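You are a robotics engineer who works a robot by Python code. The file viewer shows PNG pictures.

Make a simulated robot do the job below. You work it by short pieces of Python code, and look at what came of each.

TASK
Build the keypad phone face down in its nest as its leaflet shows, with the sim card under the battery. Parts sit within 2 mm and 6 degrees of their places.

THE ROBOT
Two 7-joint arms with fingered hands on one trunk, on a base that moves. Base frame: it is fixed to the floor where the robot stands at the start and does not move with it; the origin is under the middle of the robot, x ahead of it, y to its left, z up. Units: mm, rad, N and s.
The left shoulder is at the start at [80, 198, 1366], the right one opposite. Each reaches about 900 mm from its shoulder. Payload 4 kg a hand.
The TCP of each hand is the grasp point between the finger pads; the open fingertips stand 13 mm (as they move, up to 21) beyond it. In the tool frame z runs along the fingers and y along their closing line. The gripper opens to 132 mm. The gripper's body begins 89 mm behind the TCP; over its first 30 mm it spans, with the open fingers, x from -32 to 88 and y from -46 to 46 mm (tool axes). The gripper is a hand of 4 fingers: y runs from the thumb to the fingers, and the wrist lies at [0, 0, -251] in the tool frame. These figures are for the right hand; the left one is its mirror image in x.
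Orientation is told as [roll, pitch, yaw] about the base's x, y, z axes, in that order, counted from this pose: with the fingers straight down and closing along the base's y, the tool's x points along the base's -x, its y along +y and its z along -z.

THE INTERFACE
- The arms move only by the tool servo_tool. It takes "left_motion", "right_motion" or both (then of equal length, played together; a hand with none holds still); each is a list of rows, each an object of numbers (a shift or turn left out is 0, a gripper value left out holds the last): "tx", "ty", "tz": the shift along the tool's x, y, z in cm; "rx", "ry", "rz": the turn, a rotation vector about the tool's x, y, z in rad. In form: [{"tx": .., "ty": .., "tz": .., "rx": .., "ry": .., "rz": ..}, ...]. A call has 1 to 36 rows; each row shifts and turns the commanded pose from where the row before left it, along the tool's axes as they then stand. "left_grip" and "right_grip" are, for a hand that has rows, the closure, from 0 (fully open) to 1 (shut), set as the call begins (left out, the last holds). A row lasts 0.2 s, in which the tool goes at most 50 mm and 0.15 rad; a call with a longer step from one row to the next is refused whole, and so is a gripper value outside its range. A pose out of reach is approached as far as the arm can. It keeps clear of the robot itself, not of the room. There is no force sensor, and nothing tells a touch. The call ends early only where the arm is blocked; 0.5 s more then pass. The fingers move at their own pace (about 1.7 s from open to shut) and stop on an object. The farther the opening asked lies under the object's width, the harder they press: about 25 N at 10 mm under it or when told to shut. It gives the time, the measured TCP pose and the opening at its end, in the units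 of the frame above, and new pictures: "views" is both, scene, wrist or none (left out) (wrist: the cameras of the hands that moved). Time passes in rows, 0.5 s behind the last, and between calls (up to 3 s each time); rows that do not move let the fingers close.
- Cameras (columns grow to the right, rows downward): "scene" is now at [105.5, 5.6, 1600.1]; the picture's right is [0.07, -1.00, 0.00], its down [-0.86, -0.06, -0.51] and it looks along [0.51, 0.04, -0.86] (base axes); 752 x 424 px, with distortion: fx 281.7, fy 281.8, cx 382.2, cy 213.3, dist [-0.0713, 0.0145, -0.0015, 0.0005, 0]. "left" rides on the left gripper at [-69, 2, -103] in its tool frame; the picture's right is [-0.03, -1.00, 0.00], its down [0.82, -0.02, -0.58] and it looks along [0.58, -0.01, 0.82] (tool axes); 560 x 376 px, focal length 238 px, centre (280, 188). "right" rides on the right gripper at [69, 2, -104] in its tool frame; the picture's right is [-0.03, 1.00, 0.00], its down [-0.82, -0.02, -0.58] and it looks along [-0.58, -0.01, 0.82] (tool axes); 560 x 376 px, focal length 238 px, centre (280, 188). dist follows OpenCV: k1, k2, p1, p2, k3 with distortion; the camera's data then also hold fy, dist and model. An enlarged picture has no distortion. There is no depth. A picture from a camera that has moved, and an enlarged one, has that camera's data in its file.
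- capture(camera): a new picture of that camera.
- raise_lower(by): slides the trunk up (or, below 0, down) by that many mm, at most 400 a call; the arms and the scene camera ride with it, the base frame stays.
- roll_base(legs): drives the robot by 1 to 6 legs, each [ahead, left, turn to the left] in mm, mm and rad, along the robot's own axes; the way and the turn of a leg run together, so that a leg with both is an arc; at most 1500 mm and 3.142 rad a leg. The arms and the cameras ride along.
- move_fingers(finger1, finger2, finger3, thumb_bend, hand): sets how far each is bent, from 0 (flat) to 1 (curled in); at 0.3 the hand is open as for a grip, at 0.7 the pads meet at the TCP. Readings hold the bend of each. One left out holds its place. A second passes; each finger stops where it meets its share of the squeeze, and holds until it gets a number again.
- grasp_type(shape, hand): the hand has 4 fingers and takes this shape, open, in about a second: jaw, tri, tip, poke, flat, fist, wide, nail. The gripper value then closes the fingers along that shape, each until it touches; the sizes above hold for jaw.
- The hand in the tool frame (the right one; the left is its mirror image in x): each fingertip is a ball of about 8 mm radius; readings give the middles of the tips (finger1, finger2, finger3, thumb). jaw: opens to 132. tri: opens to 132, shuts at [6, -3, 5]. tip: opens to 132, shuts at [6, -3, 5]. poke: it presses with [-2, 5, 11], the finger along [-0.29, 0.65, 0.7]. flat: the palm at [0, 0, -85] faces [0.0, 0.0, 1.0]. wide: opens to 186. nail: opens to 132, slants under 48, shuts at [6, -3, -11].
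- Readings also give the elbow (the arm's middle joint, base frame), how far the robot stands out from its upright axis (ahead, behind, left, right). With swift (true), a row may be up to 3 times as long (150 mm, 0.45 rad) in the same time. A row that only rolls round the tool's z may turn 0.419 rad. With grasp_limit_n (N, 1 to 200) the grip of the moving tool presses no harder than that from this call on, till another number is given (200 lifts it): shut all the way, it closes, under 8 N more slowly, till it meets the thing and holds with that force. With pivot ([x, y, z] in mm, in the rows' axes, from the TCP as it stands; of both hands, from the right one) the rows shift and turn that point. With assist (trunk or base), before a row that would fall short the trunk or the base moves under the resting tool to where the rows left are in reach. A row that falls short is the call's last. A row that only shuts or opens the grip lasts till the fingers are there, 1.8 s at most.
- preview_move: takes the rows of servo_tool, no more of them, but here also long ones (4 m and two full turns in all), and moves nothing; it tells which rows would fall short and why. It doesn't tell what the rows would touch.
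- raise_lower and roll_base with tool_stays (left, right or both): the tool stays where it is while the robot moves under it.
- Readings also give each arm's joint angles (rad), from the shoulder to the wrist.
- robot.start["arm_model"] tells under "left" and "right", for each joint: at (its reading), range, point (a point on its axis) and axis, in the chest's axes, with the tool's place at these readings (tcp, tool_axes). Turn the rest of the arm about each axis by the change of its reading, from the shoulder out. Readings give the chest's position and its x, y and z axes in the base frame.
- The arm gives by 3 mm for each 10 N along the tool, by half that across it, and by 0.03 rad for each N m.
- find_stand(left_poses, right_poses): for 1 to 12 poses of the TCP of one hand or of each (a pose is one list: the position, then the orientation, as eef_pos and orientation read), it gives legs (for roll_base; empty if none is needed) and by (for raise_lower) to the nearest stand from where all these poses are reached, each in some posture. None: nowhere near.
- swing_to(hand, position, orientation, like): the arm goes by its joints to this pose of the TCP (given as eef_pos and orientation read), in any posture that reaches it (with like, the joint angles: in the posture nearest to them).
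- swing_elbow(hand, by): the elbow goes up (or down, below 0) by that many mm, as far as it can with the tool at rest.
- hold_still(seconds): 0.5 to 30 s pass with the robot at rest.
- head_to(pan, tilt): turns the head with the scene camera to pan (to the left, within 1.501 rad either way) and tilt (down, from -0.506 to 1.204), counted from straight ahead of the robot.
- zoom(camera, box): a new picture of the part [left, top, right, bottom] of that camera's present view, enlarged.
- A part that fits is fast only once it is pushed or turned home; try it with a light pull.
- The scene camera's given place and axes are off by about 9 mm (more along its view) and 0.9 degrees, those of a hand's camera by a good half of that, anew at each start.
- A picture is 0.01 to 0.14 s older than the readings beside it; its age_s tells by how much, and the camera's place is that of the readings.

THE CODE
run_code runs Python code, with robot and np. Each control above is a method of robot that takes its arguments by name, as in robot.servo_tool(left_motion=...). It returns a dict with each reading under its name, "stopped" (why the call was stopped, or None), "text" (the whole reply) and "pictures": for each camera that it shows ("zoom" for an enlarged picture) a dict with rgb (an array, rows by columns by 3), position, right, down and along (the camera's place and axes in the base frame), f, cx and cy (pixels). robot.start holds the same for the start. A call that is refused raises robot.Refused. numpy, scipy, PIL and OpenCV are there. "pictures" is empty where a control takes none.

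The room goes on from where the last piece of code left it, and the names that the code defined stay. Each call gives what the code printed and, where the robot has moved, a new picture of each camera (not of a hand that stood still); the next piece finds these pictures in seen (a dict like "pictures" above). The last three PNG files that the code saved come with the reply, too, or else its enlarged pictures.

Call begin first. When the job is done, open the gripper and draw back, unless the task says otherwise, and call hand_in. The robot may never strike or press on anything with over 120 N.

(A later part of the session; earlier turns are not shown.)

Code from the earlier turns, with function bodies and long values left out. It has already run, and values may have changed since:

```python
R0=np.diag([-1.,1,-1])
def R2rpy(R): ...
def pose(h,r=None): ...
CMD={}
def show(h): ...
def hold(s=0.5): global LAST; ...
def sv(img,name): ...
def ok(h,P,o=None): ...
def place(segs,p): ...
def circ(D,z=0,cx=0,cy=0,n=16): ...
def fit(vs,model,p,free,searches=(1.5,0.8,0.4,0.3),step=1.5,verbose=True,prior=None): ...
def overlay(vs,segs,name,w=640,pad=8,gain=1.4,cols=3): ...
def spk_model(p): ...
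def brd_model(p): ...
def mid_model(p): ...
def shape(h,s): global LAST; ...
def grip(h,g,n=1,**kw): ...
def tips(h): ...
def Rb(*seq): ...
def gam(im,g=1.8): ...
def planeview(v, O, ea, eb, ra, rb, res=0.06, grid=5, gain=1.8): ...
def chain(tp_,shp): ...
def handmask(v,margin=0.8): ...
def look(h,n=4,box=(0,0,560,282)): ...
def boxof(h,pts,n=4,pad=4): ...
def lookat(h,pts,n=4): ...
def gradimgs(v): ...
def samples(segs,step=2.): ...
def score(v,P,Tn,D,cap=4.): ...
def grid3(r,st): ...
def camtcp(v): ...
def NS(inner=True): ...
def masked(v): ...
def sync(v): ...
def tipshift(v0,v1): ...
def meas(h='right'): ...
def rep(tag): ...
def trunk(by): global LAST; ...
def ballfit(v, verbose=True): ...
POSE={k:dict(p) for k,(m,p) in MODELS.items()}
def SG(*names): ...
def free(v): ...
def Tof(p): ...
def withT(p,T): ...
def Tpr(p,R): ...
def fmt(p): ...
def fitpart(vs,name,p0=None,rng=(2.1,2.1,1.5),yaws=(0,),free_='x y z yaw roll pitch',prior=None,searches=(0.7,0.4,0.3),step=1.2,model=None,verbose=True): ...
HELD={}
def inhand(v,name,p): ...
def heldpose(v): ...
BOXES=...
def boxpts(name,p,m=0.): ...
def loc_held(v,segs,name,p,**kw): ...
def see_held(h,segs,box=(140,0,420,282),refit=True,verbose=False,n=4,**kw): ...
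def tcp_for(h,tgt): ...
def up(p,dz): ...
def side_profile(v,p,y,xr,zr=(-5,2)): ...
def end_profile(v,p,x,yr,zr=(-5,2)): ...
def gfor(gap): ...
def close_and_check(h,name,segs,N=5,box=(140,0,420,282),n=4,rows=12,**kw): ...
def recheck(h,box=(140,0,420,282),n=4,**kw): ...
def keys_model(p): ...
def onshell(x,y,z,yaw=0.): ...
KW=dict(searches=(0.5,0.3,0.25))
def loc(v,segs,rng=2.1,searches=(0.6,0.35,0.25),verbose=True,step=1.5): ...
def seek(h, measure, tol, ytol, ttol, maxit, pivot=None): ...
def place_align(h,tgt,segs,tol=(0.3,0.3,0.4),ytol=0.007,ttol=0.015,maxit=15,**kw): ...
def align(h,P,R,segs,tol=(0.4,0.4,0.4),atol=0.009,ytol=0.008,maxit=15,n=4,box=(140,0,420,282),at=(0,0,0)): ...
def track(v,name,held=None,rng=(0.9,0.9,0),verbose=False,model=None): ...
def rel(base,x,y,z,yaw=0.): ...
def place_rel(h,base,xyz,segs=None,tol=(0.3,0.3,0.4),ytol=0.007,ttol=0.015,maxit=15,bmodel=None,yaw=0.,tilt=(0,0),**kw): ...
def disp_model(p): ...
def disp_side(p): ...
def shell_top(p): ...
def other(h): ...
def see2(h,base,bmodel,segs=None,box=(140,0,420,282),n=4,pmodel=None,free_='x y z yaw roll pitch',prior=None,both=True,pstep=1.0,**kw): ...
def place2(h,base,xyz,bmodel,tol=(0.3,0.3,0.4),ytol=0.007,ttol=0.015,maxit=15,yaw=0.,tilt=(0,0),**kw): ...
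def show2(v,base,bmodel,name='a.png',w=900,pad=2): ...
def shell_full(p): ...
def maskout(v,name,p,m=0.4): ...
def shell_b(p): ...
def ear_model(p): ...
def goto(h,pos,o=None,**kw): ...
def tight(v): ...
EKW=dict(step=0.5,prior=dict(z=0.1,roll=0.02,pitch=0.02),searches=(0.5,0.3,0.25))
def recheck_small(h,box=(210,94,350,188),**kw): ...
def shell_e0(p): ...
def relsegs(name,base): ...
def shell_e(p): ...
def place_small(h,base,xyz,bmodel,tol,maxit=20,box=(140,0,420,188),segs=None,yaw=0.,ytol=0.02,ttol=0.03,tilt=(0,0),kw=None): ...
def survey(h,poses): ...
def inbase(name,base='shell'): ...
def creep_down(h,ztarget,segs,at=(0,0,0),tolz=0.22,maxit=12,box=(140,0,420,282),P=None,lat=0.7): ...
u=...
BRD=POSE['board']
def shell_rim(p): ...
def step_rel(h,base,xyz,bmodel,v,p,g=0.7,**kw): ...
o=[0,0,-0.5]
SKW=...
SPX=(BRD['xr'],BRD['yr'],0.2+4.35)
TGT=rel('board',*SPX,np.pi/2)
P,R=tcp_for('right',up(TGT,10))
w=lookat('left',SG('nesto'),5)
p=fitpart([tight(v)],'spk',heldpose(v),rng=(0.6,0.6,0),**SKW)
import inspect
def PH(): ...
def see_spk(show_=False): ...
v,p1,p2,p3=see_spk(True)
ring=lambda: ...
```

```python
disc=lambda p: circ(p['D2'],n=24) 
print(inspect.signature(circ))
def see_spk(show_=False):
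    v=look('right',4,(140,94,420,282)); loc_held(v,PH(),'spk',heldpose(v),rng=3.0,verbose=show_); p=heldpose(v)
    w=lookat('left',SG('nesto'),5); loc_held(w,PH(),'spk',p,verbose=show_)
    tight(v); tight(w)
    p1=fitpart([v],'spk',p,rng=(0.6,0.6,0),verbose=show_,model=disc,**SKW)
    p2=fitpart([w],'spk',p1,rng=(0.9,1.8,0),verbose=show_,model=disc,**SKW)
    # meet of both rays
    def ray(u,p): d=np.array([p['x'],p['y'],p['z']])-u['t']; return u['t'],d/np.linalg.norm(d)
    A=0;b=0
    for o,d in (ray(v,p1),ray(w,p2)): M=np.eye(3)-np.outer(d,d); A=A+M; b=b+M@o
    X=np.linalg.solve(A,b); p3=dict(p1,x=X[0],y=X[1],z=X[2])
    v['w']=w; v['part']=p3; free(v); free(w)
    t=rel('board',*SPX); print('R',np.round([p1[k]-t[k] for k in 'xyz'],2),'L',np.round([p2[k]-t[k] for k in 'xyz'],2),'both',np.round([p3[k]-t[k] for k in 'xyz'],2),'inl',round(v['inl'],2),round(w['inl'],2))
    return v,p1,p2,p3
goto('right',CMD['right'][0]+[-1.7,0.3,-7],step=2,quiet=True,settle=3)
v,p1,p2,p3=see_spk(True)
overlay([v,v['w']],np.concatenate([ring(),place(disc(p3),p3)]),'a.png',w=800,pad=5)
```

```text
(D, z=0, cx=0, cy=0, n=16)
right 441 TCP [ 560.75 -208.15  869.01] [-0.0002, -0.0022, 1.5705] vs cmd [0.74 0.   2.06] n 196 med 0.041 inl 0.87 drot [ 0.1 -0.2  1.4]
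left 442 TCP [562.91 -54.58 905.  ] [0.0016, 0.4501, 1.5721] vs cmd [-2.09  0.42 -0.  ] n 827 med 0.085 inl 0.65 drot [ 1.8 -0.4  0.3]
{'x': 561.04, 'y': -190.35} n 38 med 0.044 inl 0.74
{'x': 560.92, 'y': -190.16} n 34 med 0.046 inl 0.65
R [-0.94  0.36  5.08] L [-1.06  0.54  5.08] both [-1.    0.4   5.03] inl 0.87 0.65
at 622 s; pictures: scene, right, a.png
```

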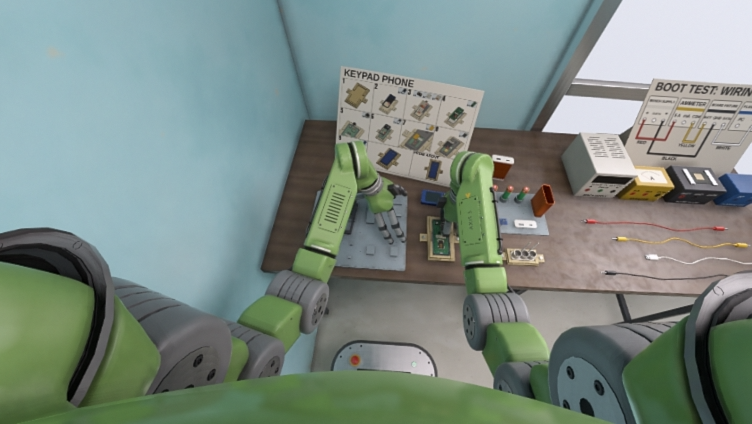

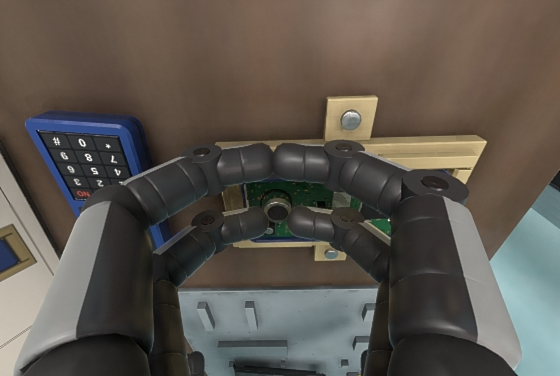

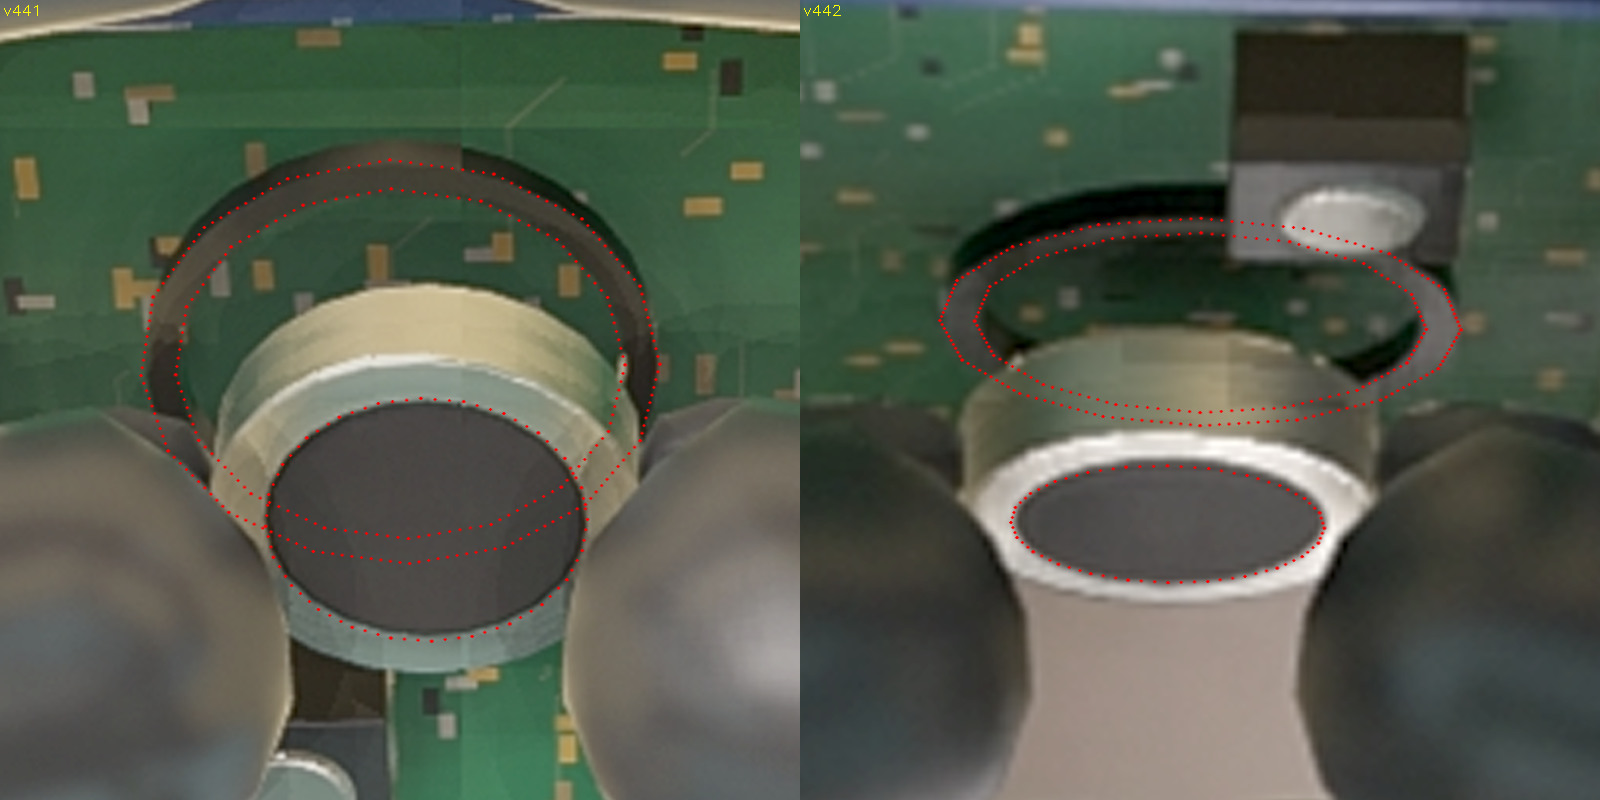

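```python
def m_spk(dz):
    def m():
        v,p1,p2,p3=see_spk(); t=rel('board',*SPX); P=np.array([p3[k] for k in 'xyz'])
        return v,np.array([t['x'],t['y'],t['z']+dz])-P,np.zeros(3),P
    return m
v=seek('right',m_spk(2.4),(0.25,0.25,0.5),0.02,0.03,14)
overlay([v,v['w']],np.concatenate([ring(),place(disc(v['part']),v['part'])]),'a.png',w=800,pad=5)
```

```text
R [-0.94  0.36  5.08] L [-1.06  0.51  5.08] both [-1.    0.4   5.03] inl 0.84 0.64
  0 err [ 1.   -0.4  -2.63] [0. 0. 0.] inl 0.84
R [1.12 0.03 2.64] L [0.92 0.31 2.64] both [1.02 0.1  2.55] inl 0.84 0.6
  1 err [-1.02 -0.1  -0.15] [0. 0. 0.] inl 0.84
R [ 0.94 -0.24  2.86] L [ 0.74 -0.13  2.86] both [ 0.84 -0.21  2.83] inl 0.85 0.58
  2 err [-0.84  0.21 -0.43] [0. 0. 0.] inl 0.85
R [-0.92  0.15  2.33] L [-1.05  0.46  2.33] both [-0.98  0.23  2.24] inl 0.86 0.58
  3 err [ 0.98 -0.23  0.16] [0. 0. 0.] inl 0.86
R [ 0.07 -0.24  2.65] L [0.21 0.41 2.65] both [ 0.14 -0.07  2.45] inl 0.83 0.63
  4 err [-0.14  0.07 -0.05] [0. 0. 0.] inl 0.83
at 626 s; pictures: scene, a.png
```

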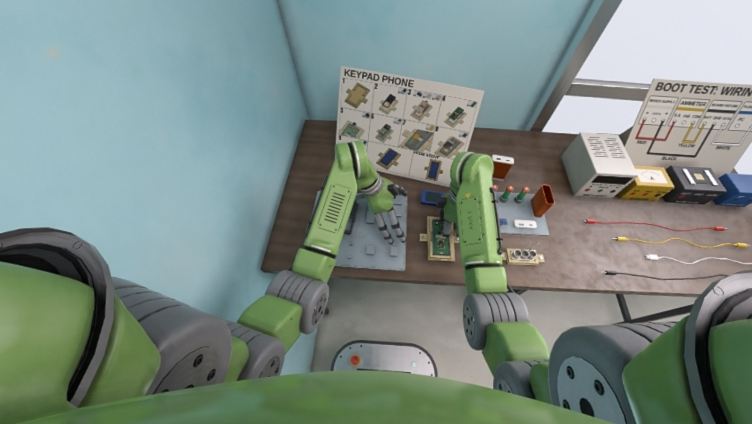

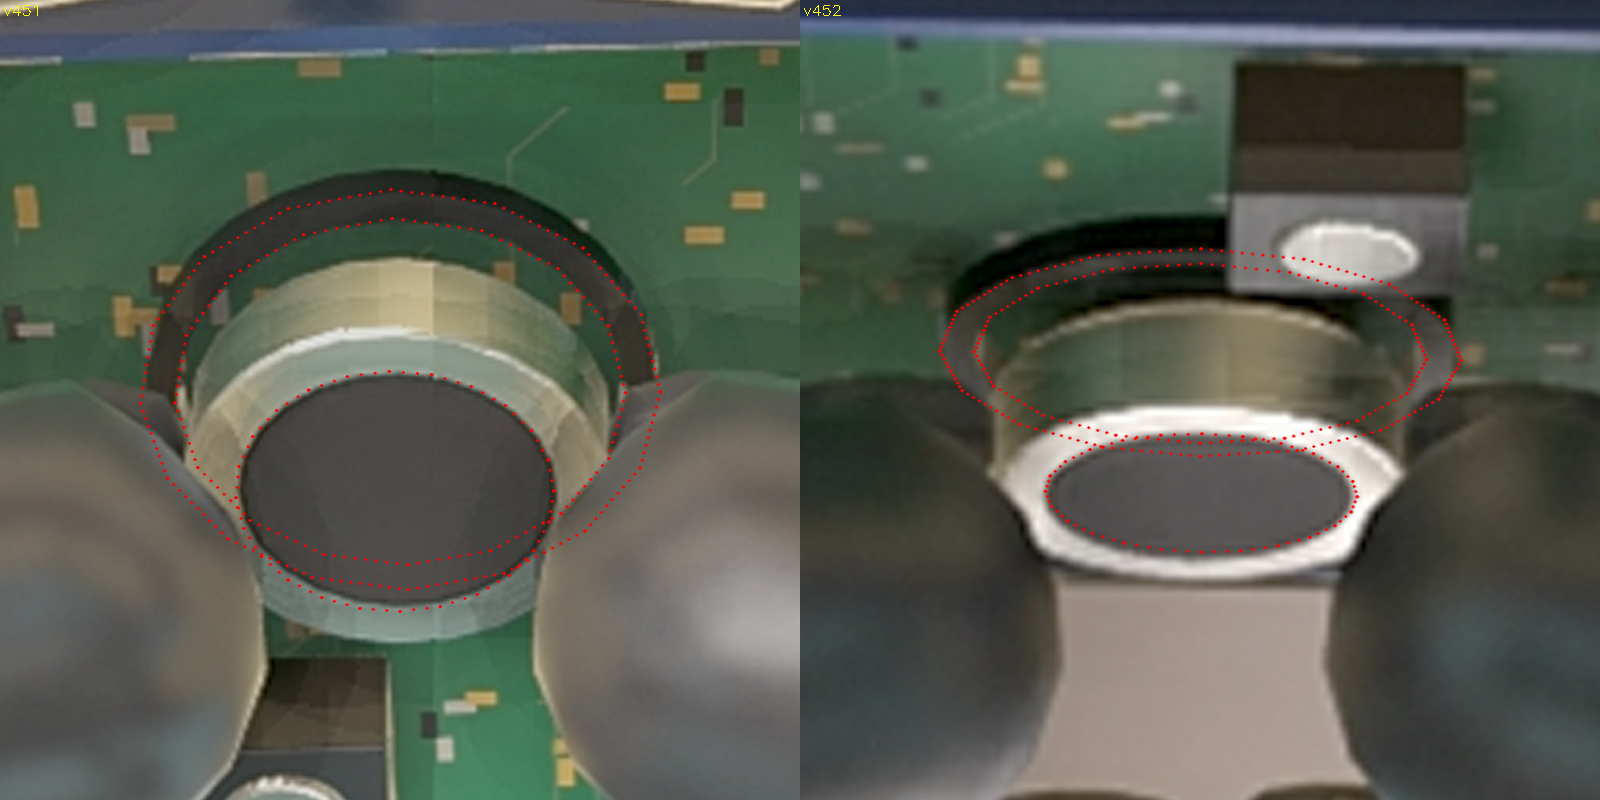

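```python
grip('right',gfor(15+5),n=6); hold(0.7); show('right')
v=look('right',4,(140,94,420,282)); t=rel('board',*SPX,np.pi/2); p=dict(POSE['spk'],**t); loc_held(v,PH(),'spk',p,rng=3.0)
w=lookat('left',SG('nesto'),5); loc_held(w,PH(),'spk',p); tight(v); tight(w)
p1=fitpart([v],'spk',p,rng=(0.9,0.9,0),model=disc,**SKW); p2=fitpart([w],'spk',p,rng=(0.9,0.9,0),model=disc,**SKW)
p3=fit([v,w],disc,p1,'x y z',searches=(0.6,0.4,0.3),step=0.6); print(fmt(t))
overlay([v,w],np.concatenate([ring(),place(disc(p),p)]),'a.png',w=800,pad=5); free(v); free(w)
```

```text
right [ 561.8 -208.2  865.6] [-0.001 -0.002  1.571] w 11.1 | read-cmd [1.4 0.4 1.4] [ 0.002 -0.002  0.001]
right 453 TCP [ 561.7  -208.68  866.51] [-0.0004, -0.0027, 1.57] vs cmd [ 1.27 -0.09  2.31] n 252 med 0.045 inl 0.78 drot [0.5 0.3 0.9]
left 454 TCP [562.85 -54.46 904.89] [0.001, 0.4514, 1.5716] vs cmd [-2.15  0.54 -0.11] n 744 med 0.082 inl 0.62 drot [ 0.6 -0.3  0.9]
{'x': 561.86, 'y': -191.06} n 50 med 0.019 inl 1.0
{'x': 561.83, 'y': -190.72} n 50 med 0.013 inl 1.0
{'x': 561.85, 'y': -190.97, 'z': 867.55} n 99 med 0.017 inl 1.0
xyz 561.98 -190.70 867.65 rpy 0.0000 0.0000 1.5691
at 628 s; pictures: scene, right, a.png
```

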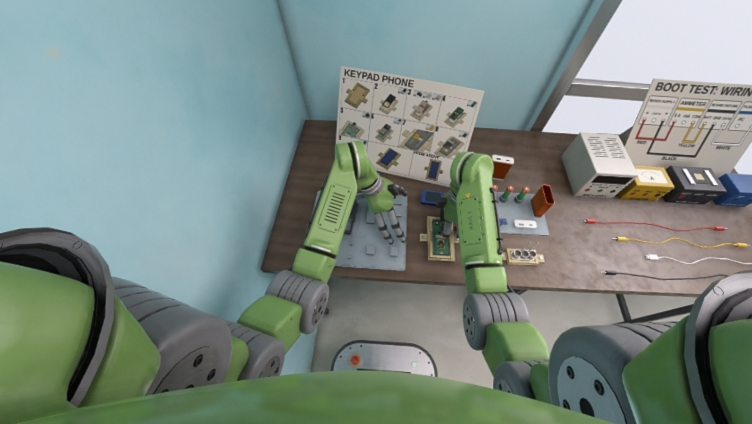

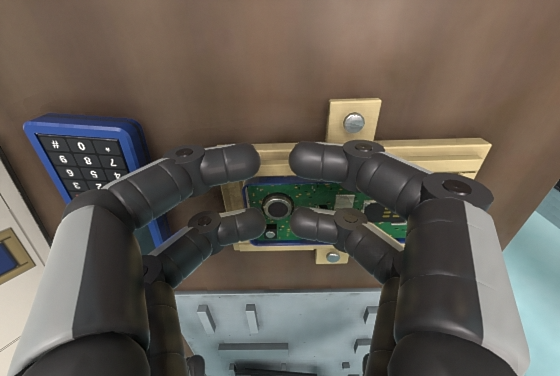

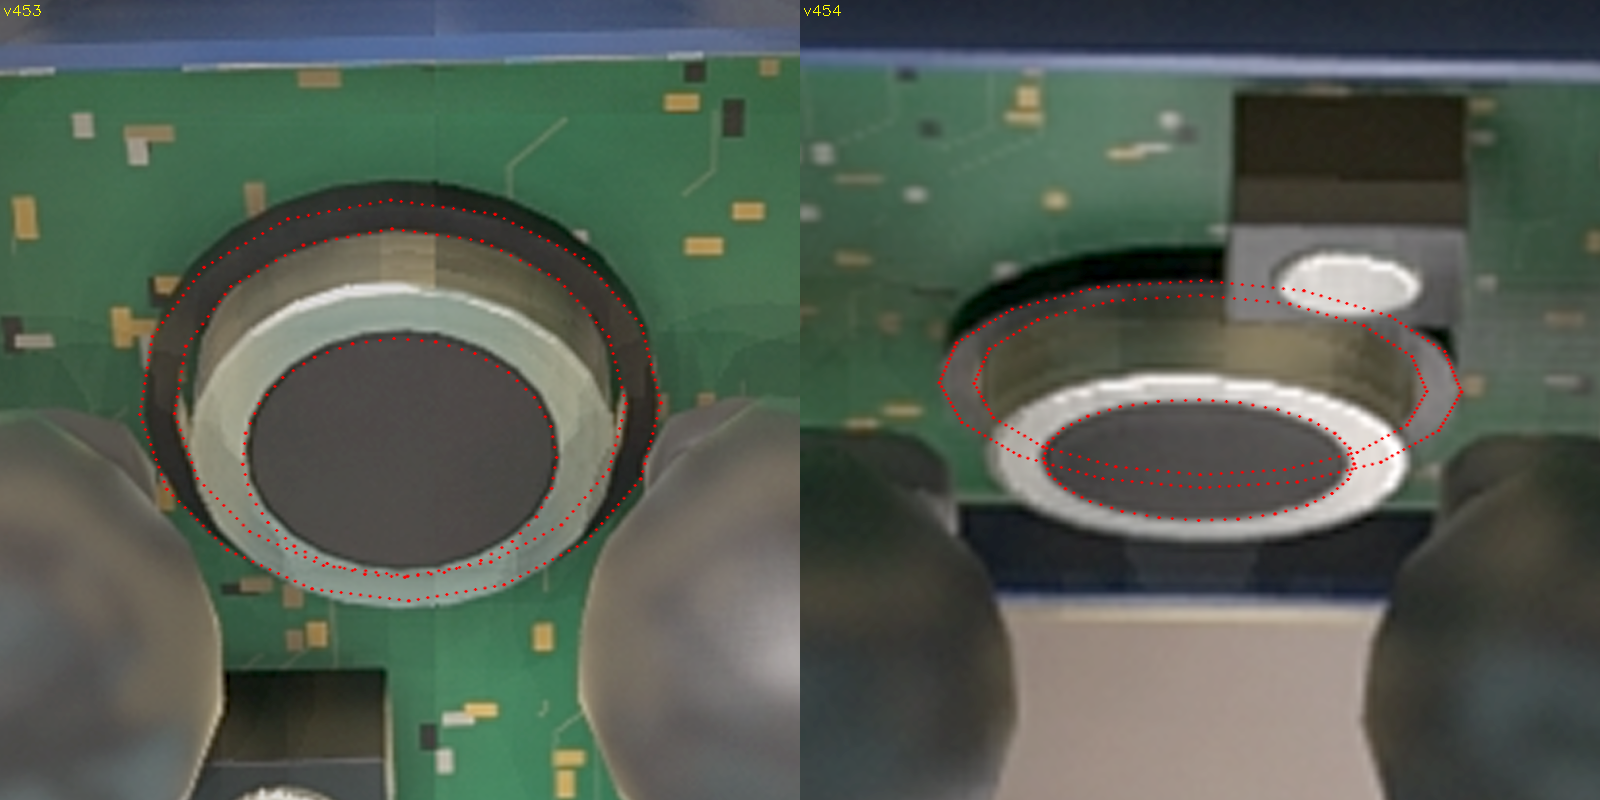

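```python
POSE['spk']=dict(p3); HELD.pop('right',None)
goto('right',CMD['right'][0]+[0,0,40],step=6,quiet=True)
goto('right',[540,-260,960],[0,0,np.pi/2],quiet=True)
goto('left',[560,60,945],Rb(('z',1.57),('x',-0.2)),quiet=True)
goto('right',[480,-420,980],[0,0,0],quiet=True)
goto('left',[560,195,965],Rb(('z',1.57)),quiet=True); hold()
ims=[]
for box in ([335,105,415,150],[400,115,480,160],[335,135,415,180],[400,140,480,185]):
    r=robot.zoom(camera='scene',box=box); ims.append(r['pictures']['zoom']['rgb'])
print([i.shape for i in ims])
sv(np.vstack([np.hstack(ims[:2]),np.hstack(ims[2:])]),'a.png')
```

```text
[(421, 752, 3), (421, 752, 3), (421, 752, 3), (421, 752, 3)]
at 639 s; pictures: scene, right, left, a.png
```

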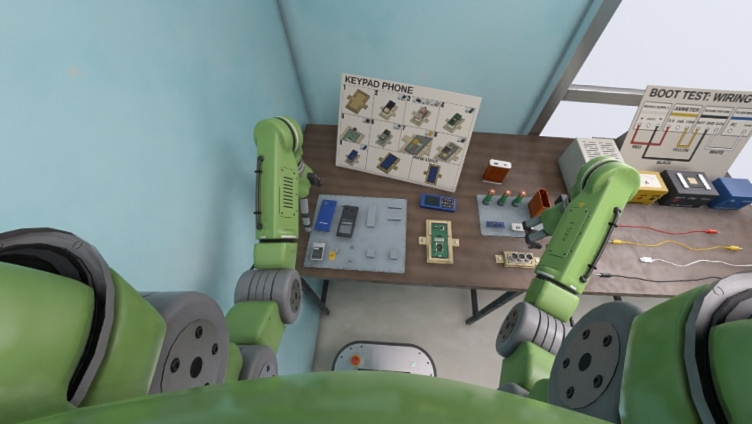

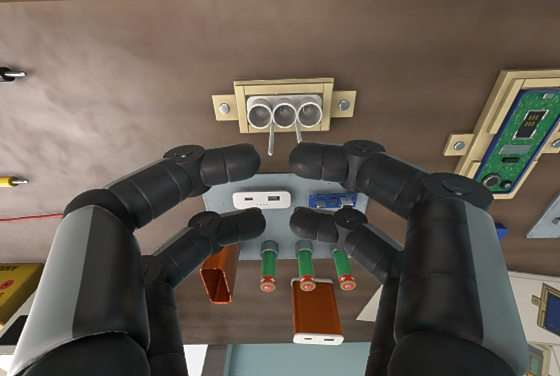

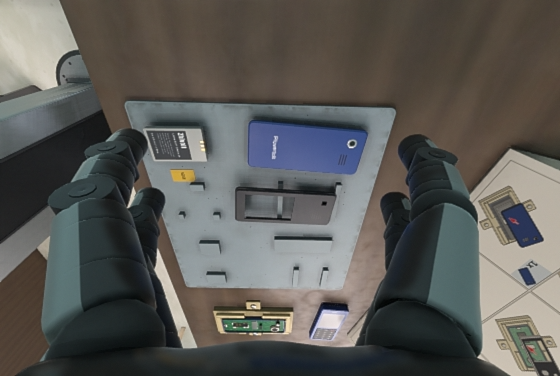

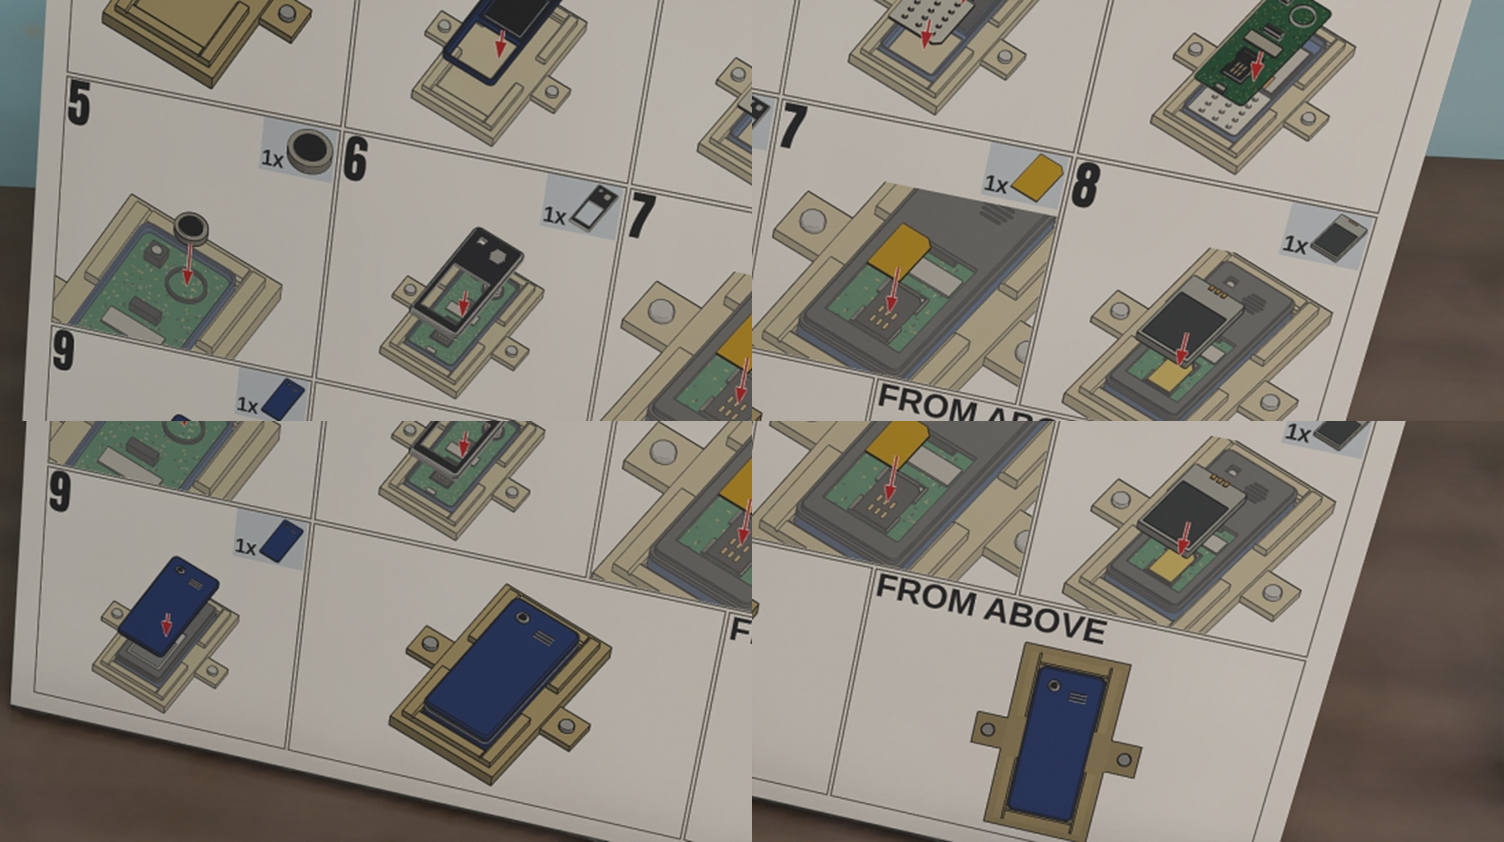

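```python
shape('right','jaw'); grip('right',0.0,n=3,grasp_limit_n=10)
goto('right',[540,-200,975],Rb(('z',1.57)),quiet=True)
goto('right',[570,0,940],Rb(('z',1.57),('x',0.45)),quiet=True)
goto('right',[570,25,900],Rb(('z',1.57),('x',0.6)),quiet=True); hold()
u=lookat('right',boxpts('mid',POSE['mid'],8),5); print(u['img'].shape)
loc(u,SG('mid','cov'),rng=3.0)
U1=u
o=planeview(u,[569,95.46-24,853.25],np.array([np.cos(-0.08),np.sin(-0.08),0]),np.array([0,0,-1.]),(-70,70),(-25,8),res=0.08,grid=5,gain=2.0)
sv(o,'a.png'); sv(gam(u['img'],1.6),'b.png')
```

```text
NOT OK [570, 25, 900] [[-0.001 -1.     0.   ]
 [-0.825  0.001  0.565]
 [-0.565  0.    -0.825]] right hand would fall short: row 1, 2 (row 1: joint 5 at its end (1 is at the shoulder); short by 9.0 mm and 0.035 rad; another posture of the arm reaches the last pose; with assist the robot looks for a place from which the rows are in reach)
right fingertips at the last pose, as now bent (base frame): [[497.0, 13.0, 886.0], [497.0, 43.0, 906.0], [645.0, 43.0, 907.0], [645.0, 12.0, 886.0]]
Traceback (most recent call last):
  File "code99", line 4, in <module>
    goto('right',[570,25,900],Rb(('z',1.57),('x',0.6)),quiet=True); hold()
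    ~~~~^^^^^^^^^^^^^^^^^^^^^^^^^^^^^^^^^^^^^^^^^^^^^^^^^^^^^^^^^^
  File "code69", line 8, in goto
    return _goto(h,pos,o,**kw)
  File "code30", line 6, in goto
    if not ok(h,pos,Rb): raise RuntimeError('not in reach')
                         ^^^^^^^^^^^^^^^^^^^^^^^^^^^^^^^^^^
RuntimeError: not in reach
at 646 s; pictures: scene, right
```

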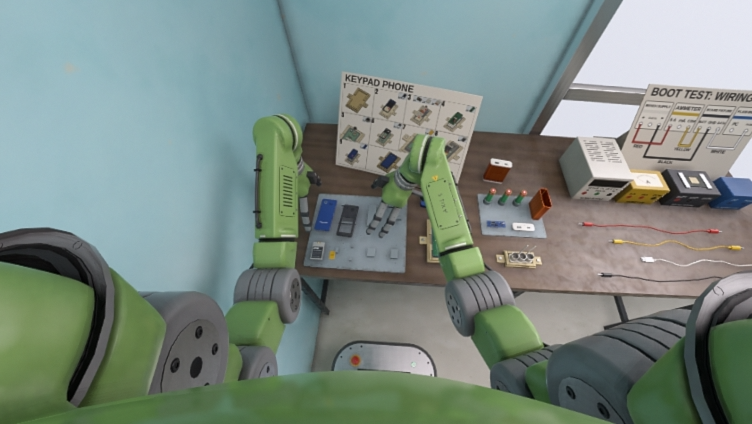

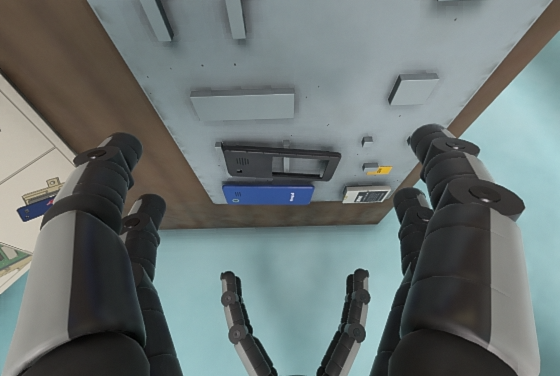

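```python
goto('right',[570,25,895],Rb(('z',1.57),('x',0.45)),quiet=True); hold()
u=lookat('right',boxpts('mid',POSE['mid'],8),5); print(u['img'].shape)
loc(u,SG('mid','cov'),rng=3.0)
U1=u
o=planeview(u,[569-24*0.08,95.46-24,853.25],np.array([np.cos(-0.08),np.sin(-0.08),0]),np.array([0,0,-1.]),(-70,70),(-30,8),res=0.08,grid=5,gain=2.0)
sv(o,'a.png'); sv(gam(u['img'],1.6),'b.png')
```

```text
(376, 1120, 3)
right 455 TCP [571.18  23.73 896.76] [0.0012, -0.4464, 1.569] vs cmd [ 1.18 -1.27  1.76] n 522 med 0.027 inl 0.92 drot [-1.   0.1  0.3]
at 649 s; pictures: scene, right, a.png, b.png
```

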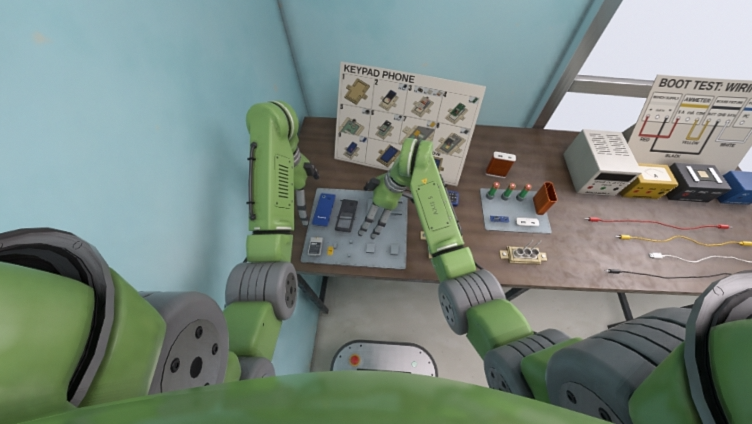

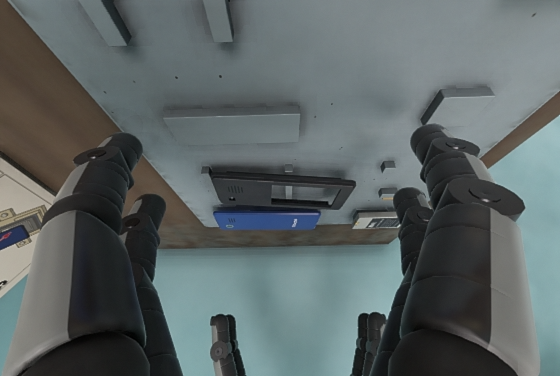

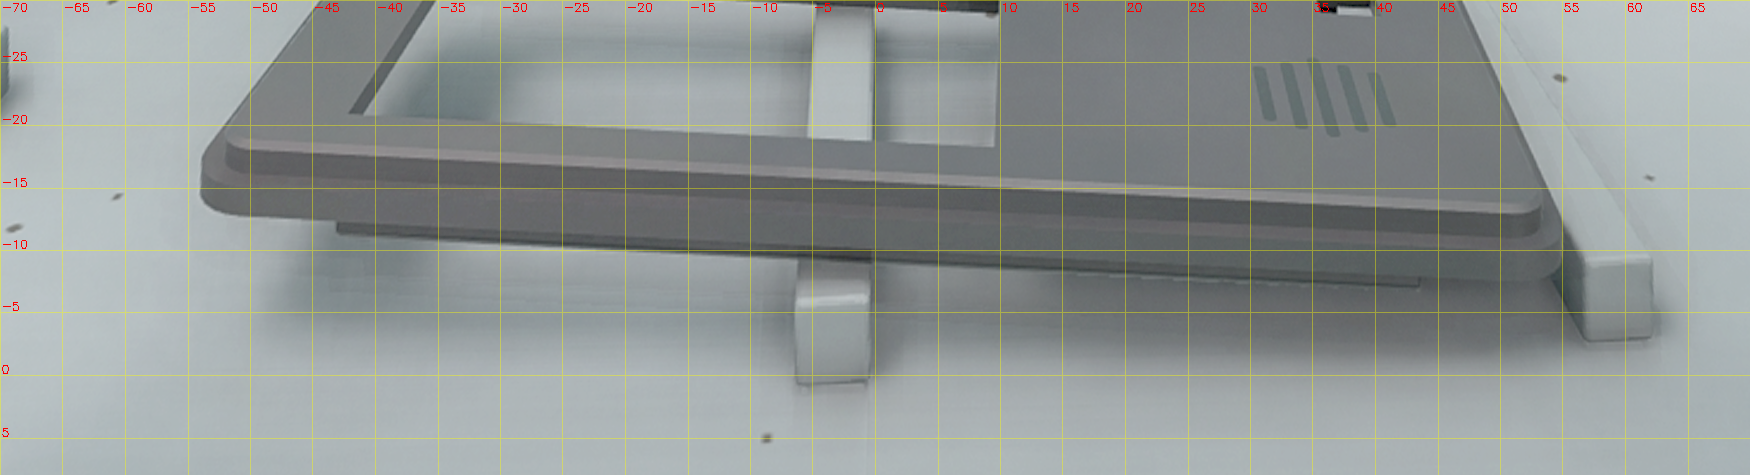

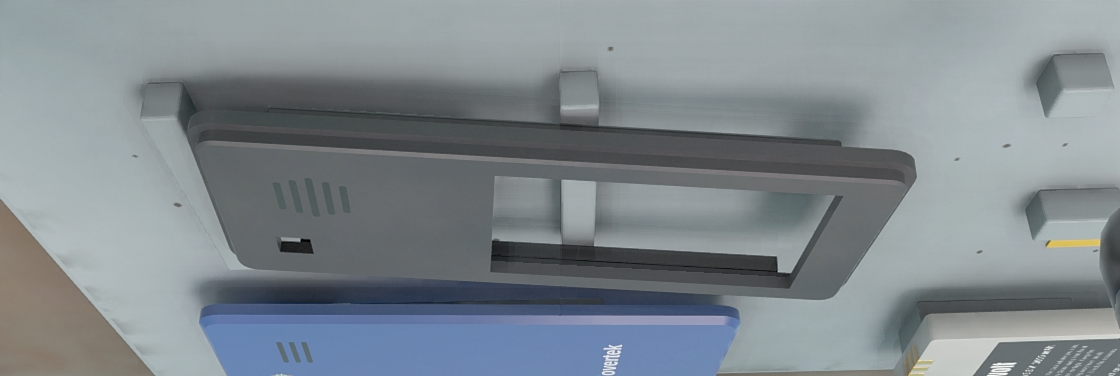

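```python
free(U1)
goto('right',[570,10,945],Rb(('z',1.57),('x',0.3)),quiet=True)
goto('right',[560,30,950],[0,0,0],quiet=True)
shape('right','nail'); grip('right',gfor(55),n=8,grasp_limit_n=5)
Tm=Tof(POSE['mid']); RG=Tm[:3,:3]@R0; PG=Tm[:3,3]+Tm[:3,:3]@[3,0.3,-4.0-1.7]
print(PG,R2rpy(RG)); print(ok('right',PG,RG))
goto('right',PG+[0,0,35],RG,quiet=True); hold(); show('right'); print(tips('right'))
v=look('right',4,(140,0,420,282)); loc(v,SG('mid','cov'),rng=3.0)
overlay([v],SG('mid'),'a.png',w=1100,pad=8)
```

```text
[571.795  95.523 862.339] [-0.003  0.05  -0.08 ]
True
right [573.1  94.9 898.3] [-0.002  0.05  -0.079] w 47.8 | read-cmd [ 1.3 -0.6  1. ] [ 0.001 -0.     0.001]
[[ 17.5  31.2 -11.6]
 [-17.5  32.6 -11.1]
 [-18.  -31.4 -10.4]
 [ 18.3 -32.  -10.8]]
right 456 TCP [572.83  95.82 898.38] [-0.0022, 0.0482, -0.0815] vs cmd [1.03 0.3  1.04] n 517 med 0.017 inl 0.87 drot [-1.1 -1.4  2. ]
at 660 s; pictures: scene, right, a.png
```

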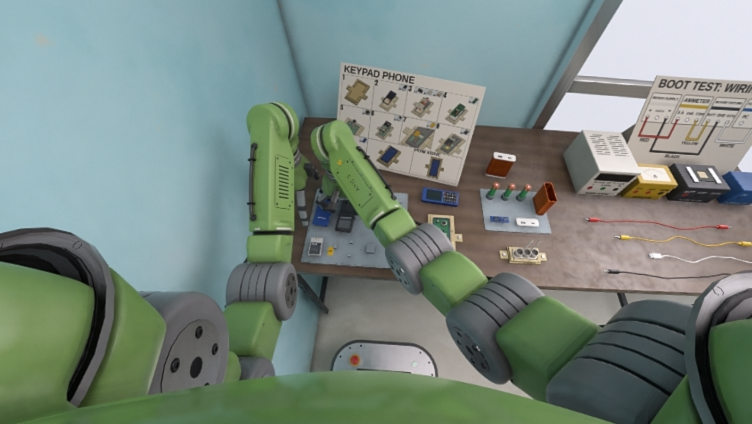

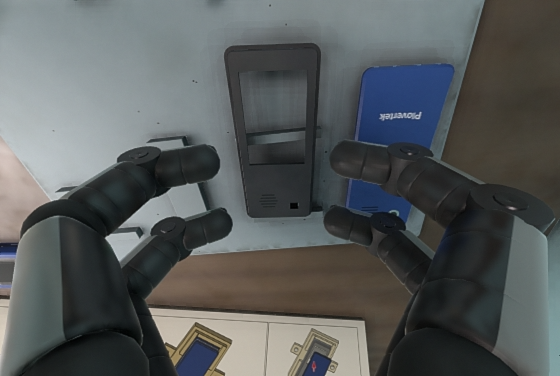

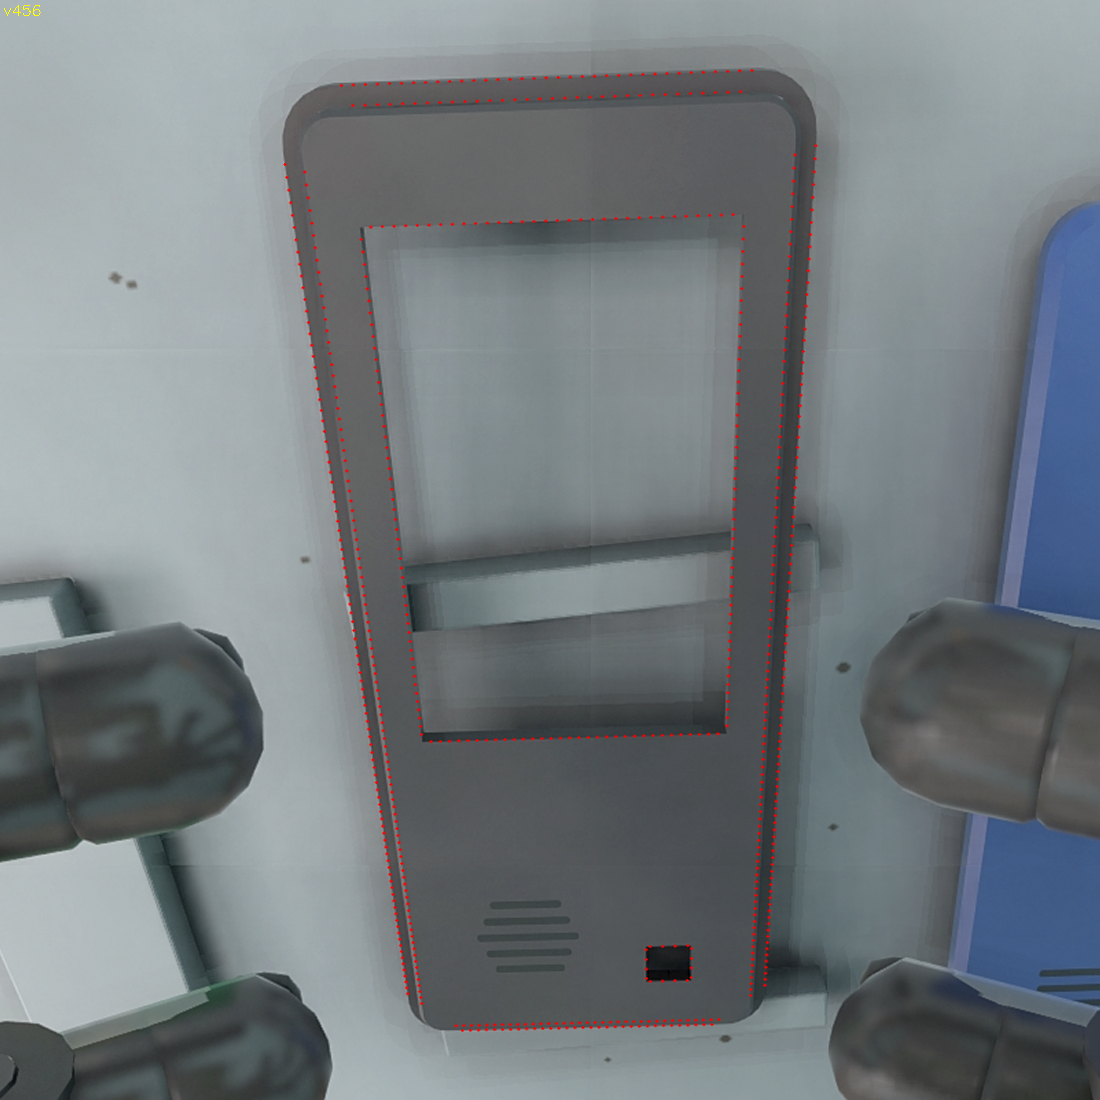

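```python
free(v)
goto('right',CMD['right'][0]+[-1,-0.3,-27],step=8,quiet=True)
v=align('right',PG+[0,0,8],RG,SG('mid'),tol=(0.9,0.6,1.0))
goto('right',CMD['right'][0]+[0,0,-7.5],step=3,quiet=True,settle=3)
v=align('right',PG,RG,SG('mid'),tol=(1.2,0.4,0.25),atol=0.006,ytol=0.006)
w=lookat('left',boxpts('mid',POSE['mid'],10),5); loc(w,SG('mid'),rng=3.0)
overlay([v,w],SG('mid'),'a.png',w=900,pad=5); free(w)
```

```text
0 err [ 0.05 -1.38 -1.31] [-0.6  1.3  1.6] inl 0.89
  1 err [-0.61  1.12  0.65] [-0.5  2.3  0.8] inl 0.91
  2 err [0.21 1.09 0.55] [-0.3  2.2  0.8] inl 0.90
  3 err [ 0.07  0.15 -0.56] [-1.7  2.2  0.9] inl 0.91
  0 err [ 0.26  1.4  -0.28] [-0.5  2.4  0.6] inl 0.95
  1 err [-0.54 -0.6  -0.6 ] [ 1.8 -4.8  0.5] inl 0.92
  2 err [ 0.37 -0.3   0.51] [ 1.8 -3.7  0.3] inl 0.94
  3 err [ 0.38 -0.28  0.52] [ 2.2 -4.1  0.4] inl 0.93
  4 err [ 1.02 -0.17  0.46] [2.2 3.9 0.6] inl 0.94
  5 err [ 1.06 -0.17  0.42] [2.2 3.9 0.5] inl 0.95
  6 err [-1.16 -0.32  0.3 ] [2.3 3.7 0.6] inl 0.94
  7 err [-0.21 -0.3   0.2 ] [-6.   2.   0.4] inl 0.94
left 469 TCP [558.22 196.81 965.43] [0.0029, 0.0031, 1.5739] vs cmd [-1.78  1.81  0.43] n 140 med 0.04 inl 0.72 drot [-0.4  0.1  0.3]
at 672 s; pictures: scene, right, a.png
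```

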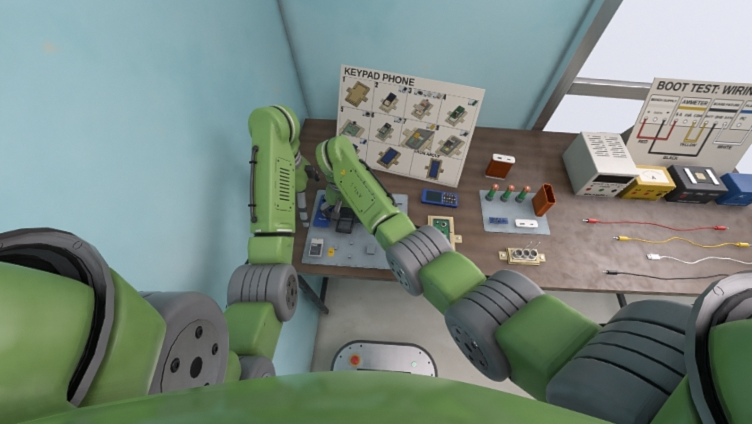

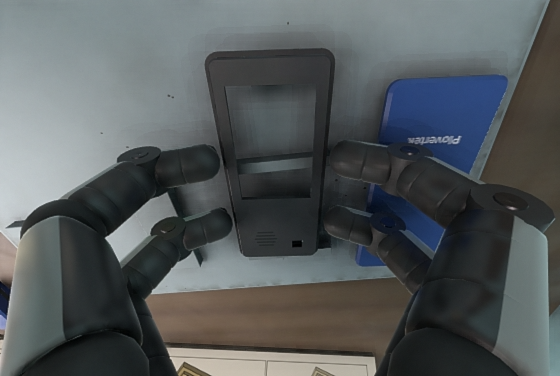

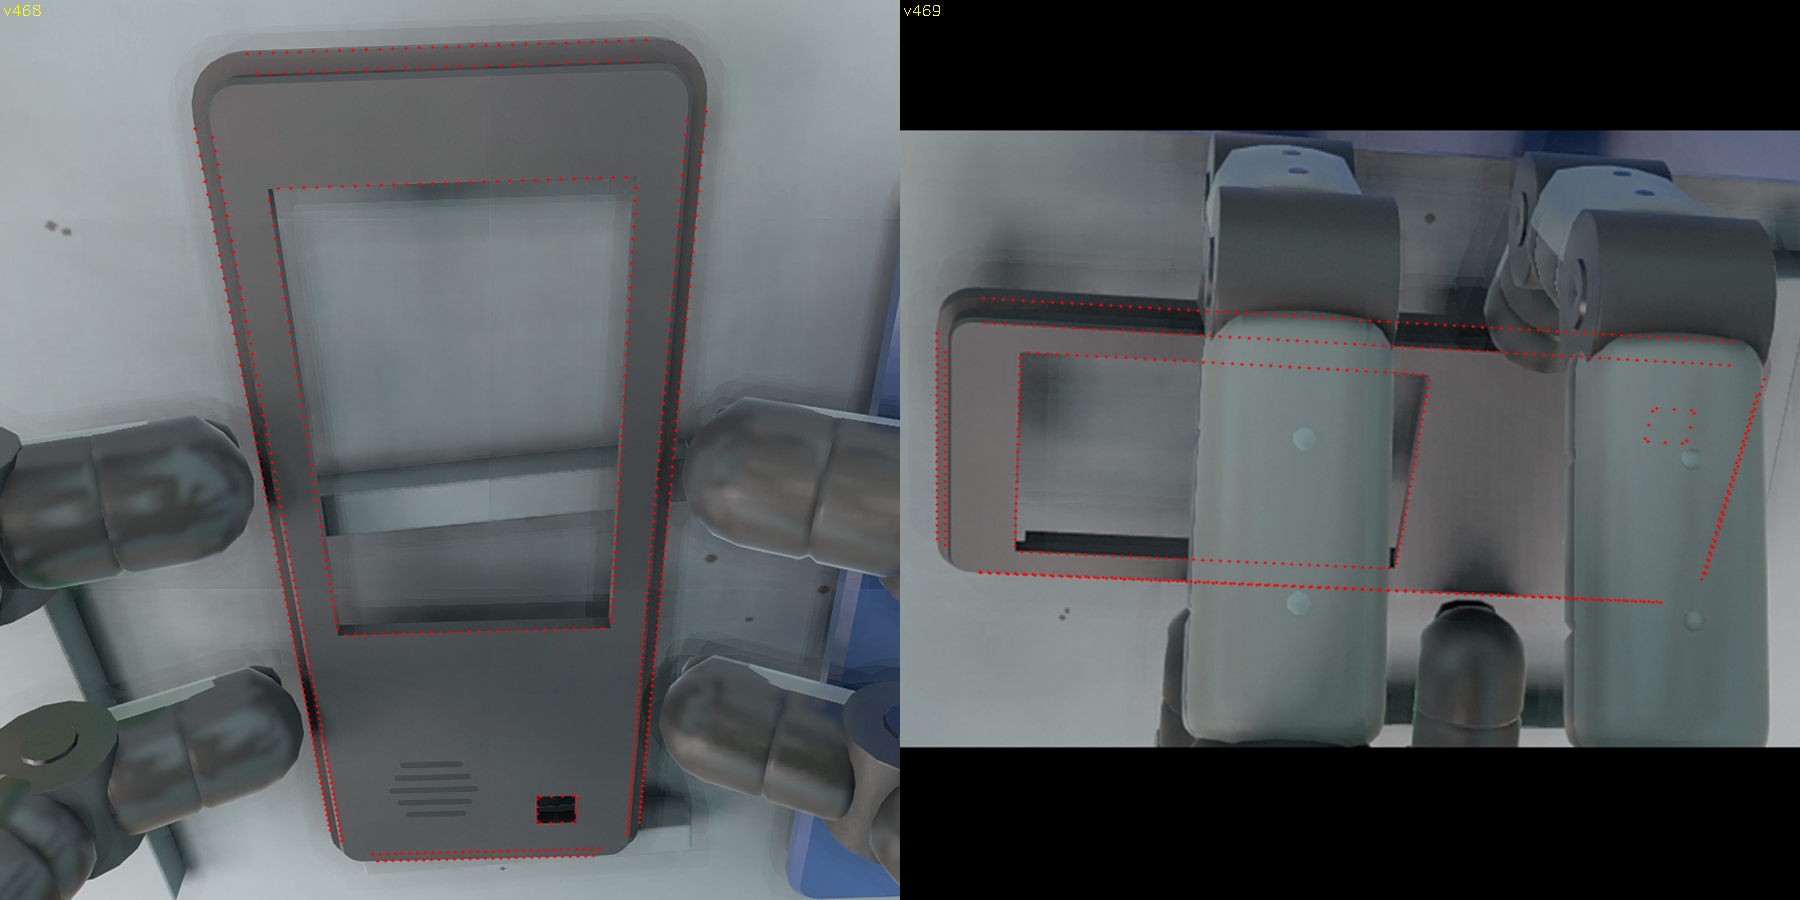

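```python
v,p=close_and_check('right','mid',SG('mid'),N=6,rng=(0.9,0.9,0.9),**KW) if False else (None,None)
cam0=camtcp(look('right',4,(210,94,350,188)))
v0=look('right',4,(140,0,420,282)); loc(v0,SG('mid')); 
grip('right',1.0,n=12,grasp_limit_n=6); hold(1); show('right'); print(tips('right'))
v=look('right',4,(140,0,420,282)); v['t']=v0['t'].copy(); v['R']=v0['R'].copy()
p=fitpart([v],'mid',rng=(0.9,0.9,0.9),**KW); print('was',fmt(POSE['mid'])); inhand(v,'mid',p); free(v); free(v0)
overlay([v],place(mid_model(p),p),'a.png',w=1000,pad=5)
```

```text
right 471 TCP [572.01  95.83 862.13] [0.0031, 0.0485, -0.0805] vs cmd [ 0.65  0.56 -0.24] n 407 med 0.012 inl 0.94 drot [-0.3  0.1  0.5]
right [572.2  94.3 862.4] [ 0.002  0.05  -0.08 ] w 40.0 | read-cmd [ 0.8 -1.   0. ] [ 0.001 -0.003 -0.004]
[[ 18.5  28.3 -10.3]
 [-18.2  28.2  -9.3]
 [-17.9 -27.1 -10.2]
 [ 19.  -28.6 -11. ]]
{'x': 569.1, 'y': 96.07, 'z': 867.85, 'yaw': -0.0837, 'roll': -0.0033, 'pitch': 0.0484} n 425 med 0.011 inl 0.91
was xyz 569.07 95.46 868.18 rpy -0.0030 0.0500 -0.0804
  in hand [ 3.19  0.02 -5.56] [-6.2 -0.  -3.2]
at 676 s; pictures: scene, right, a.png
```

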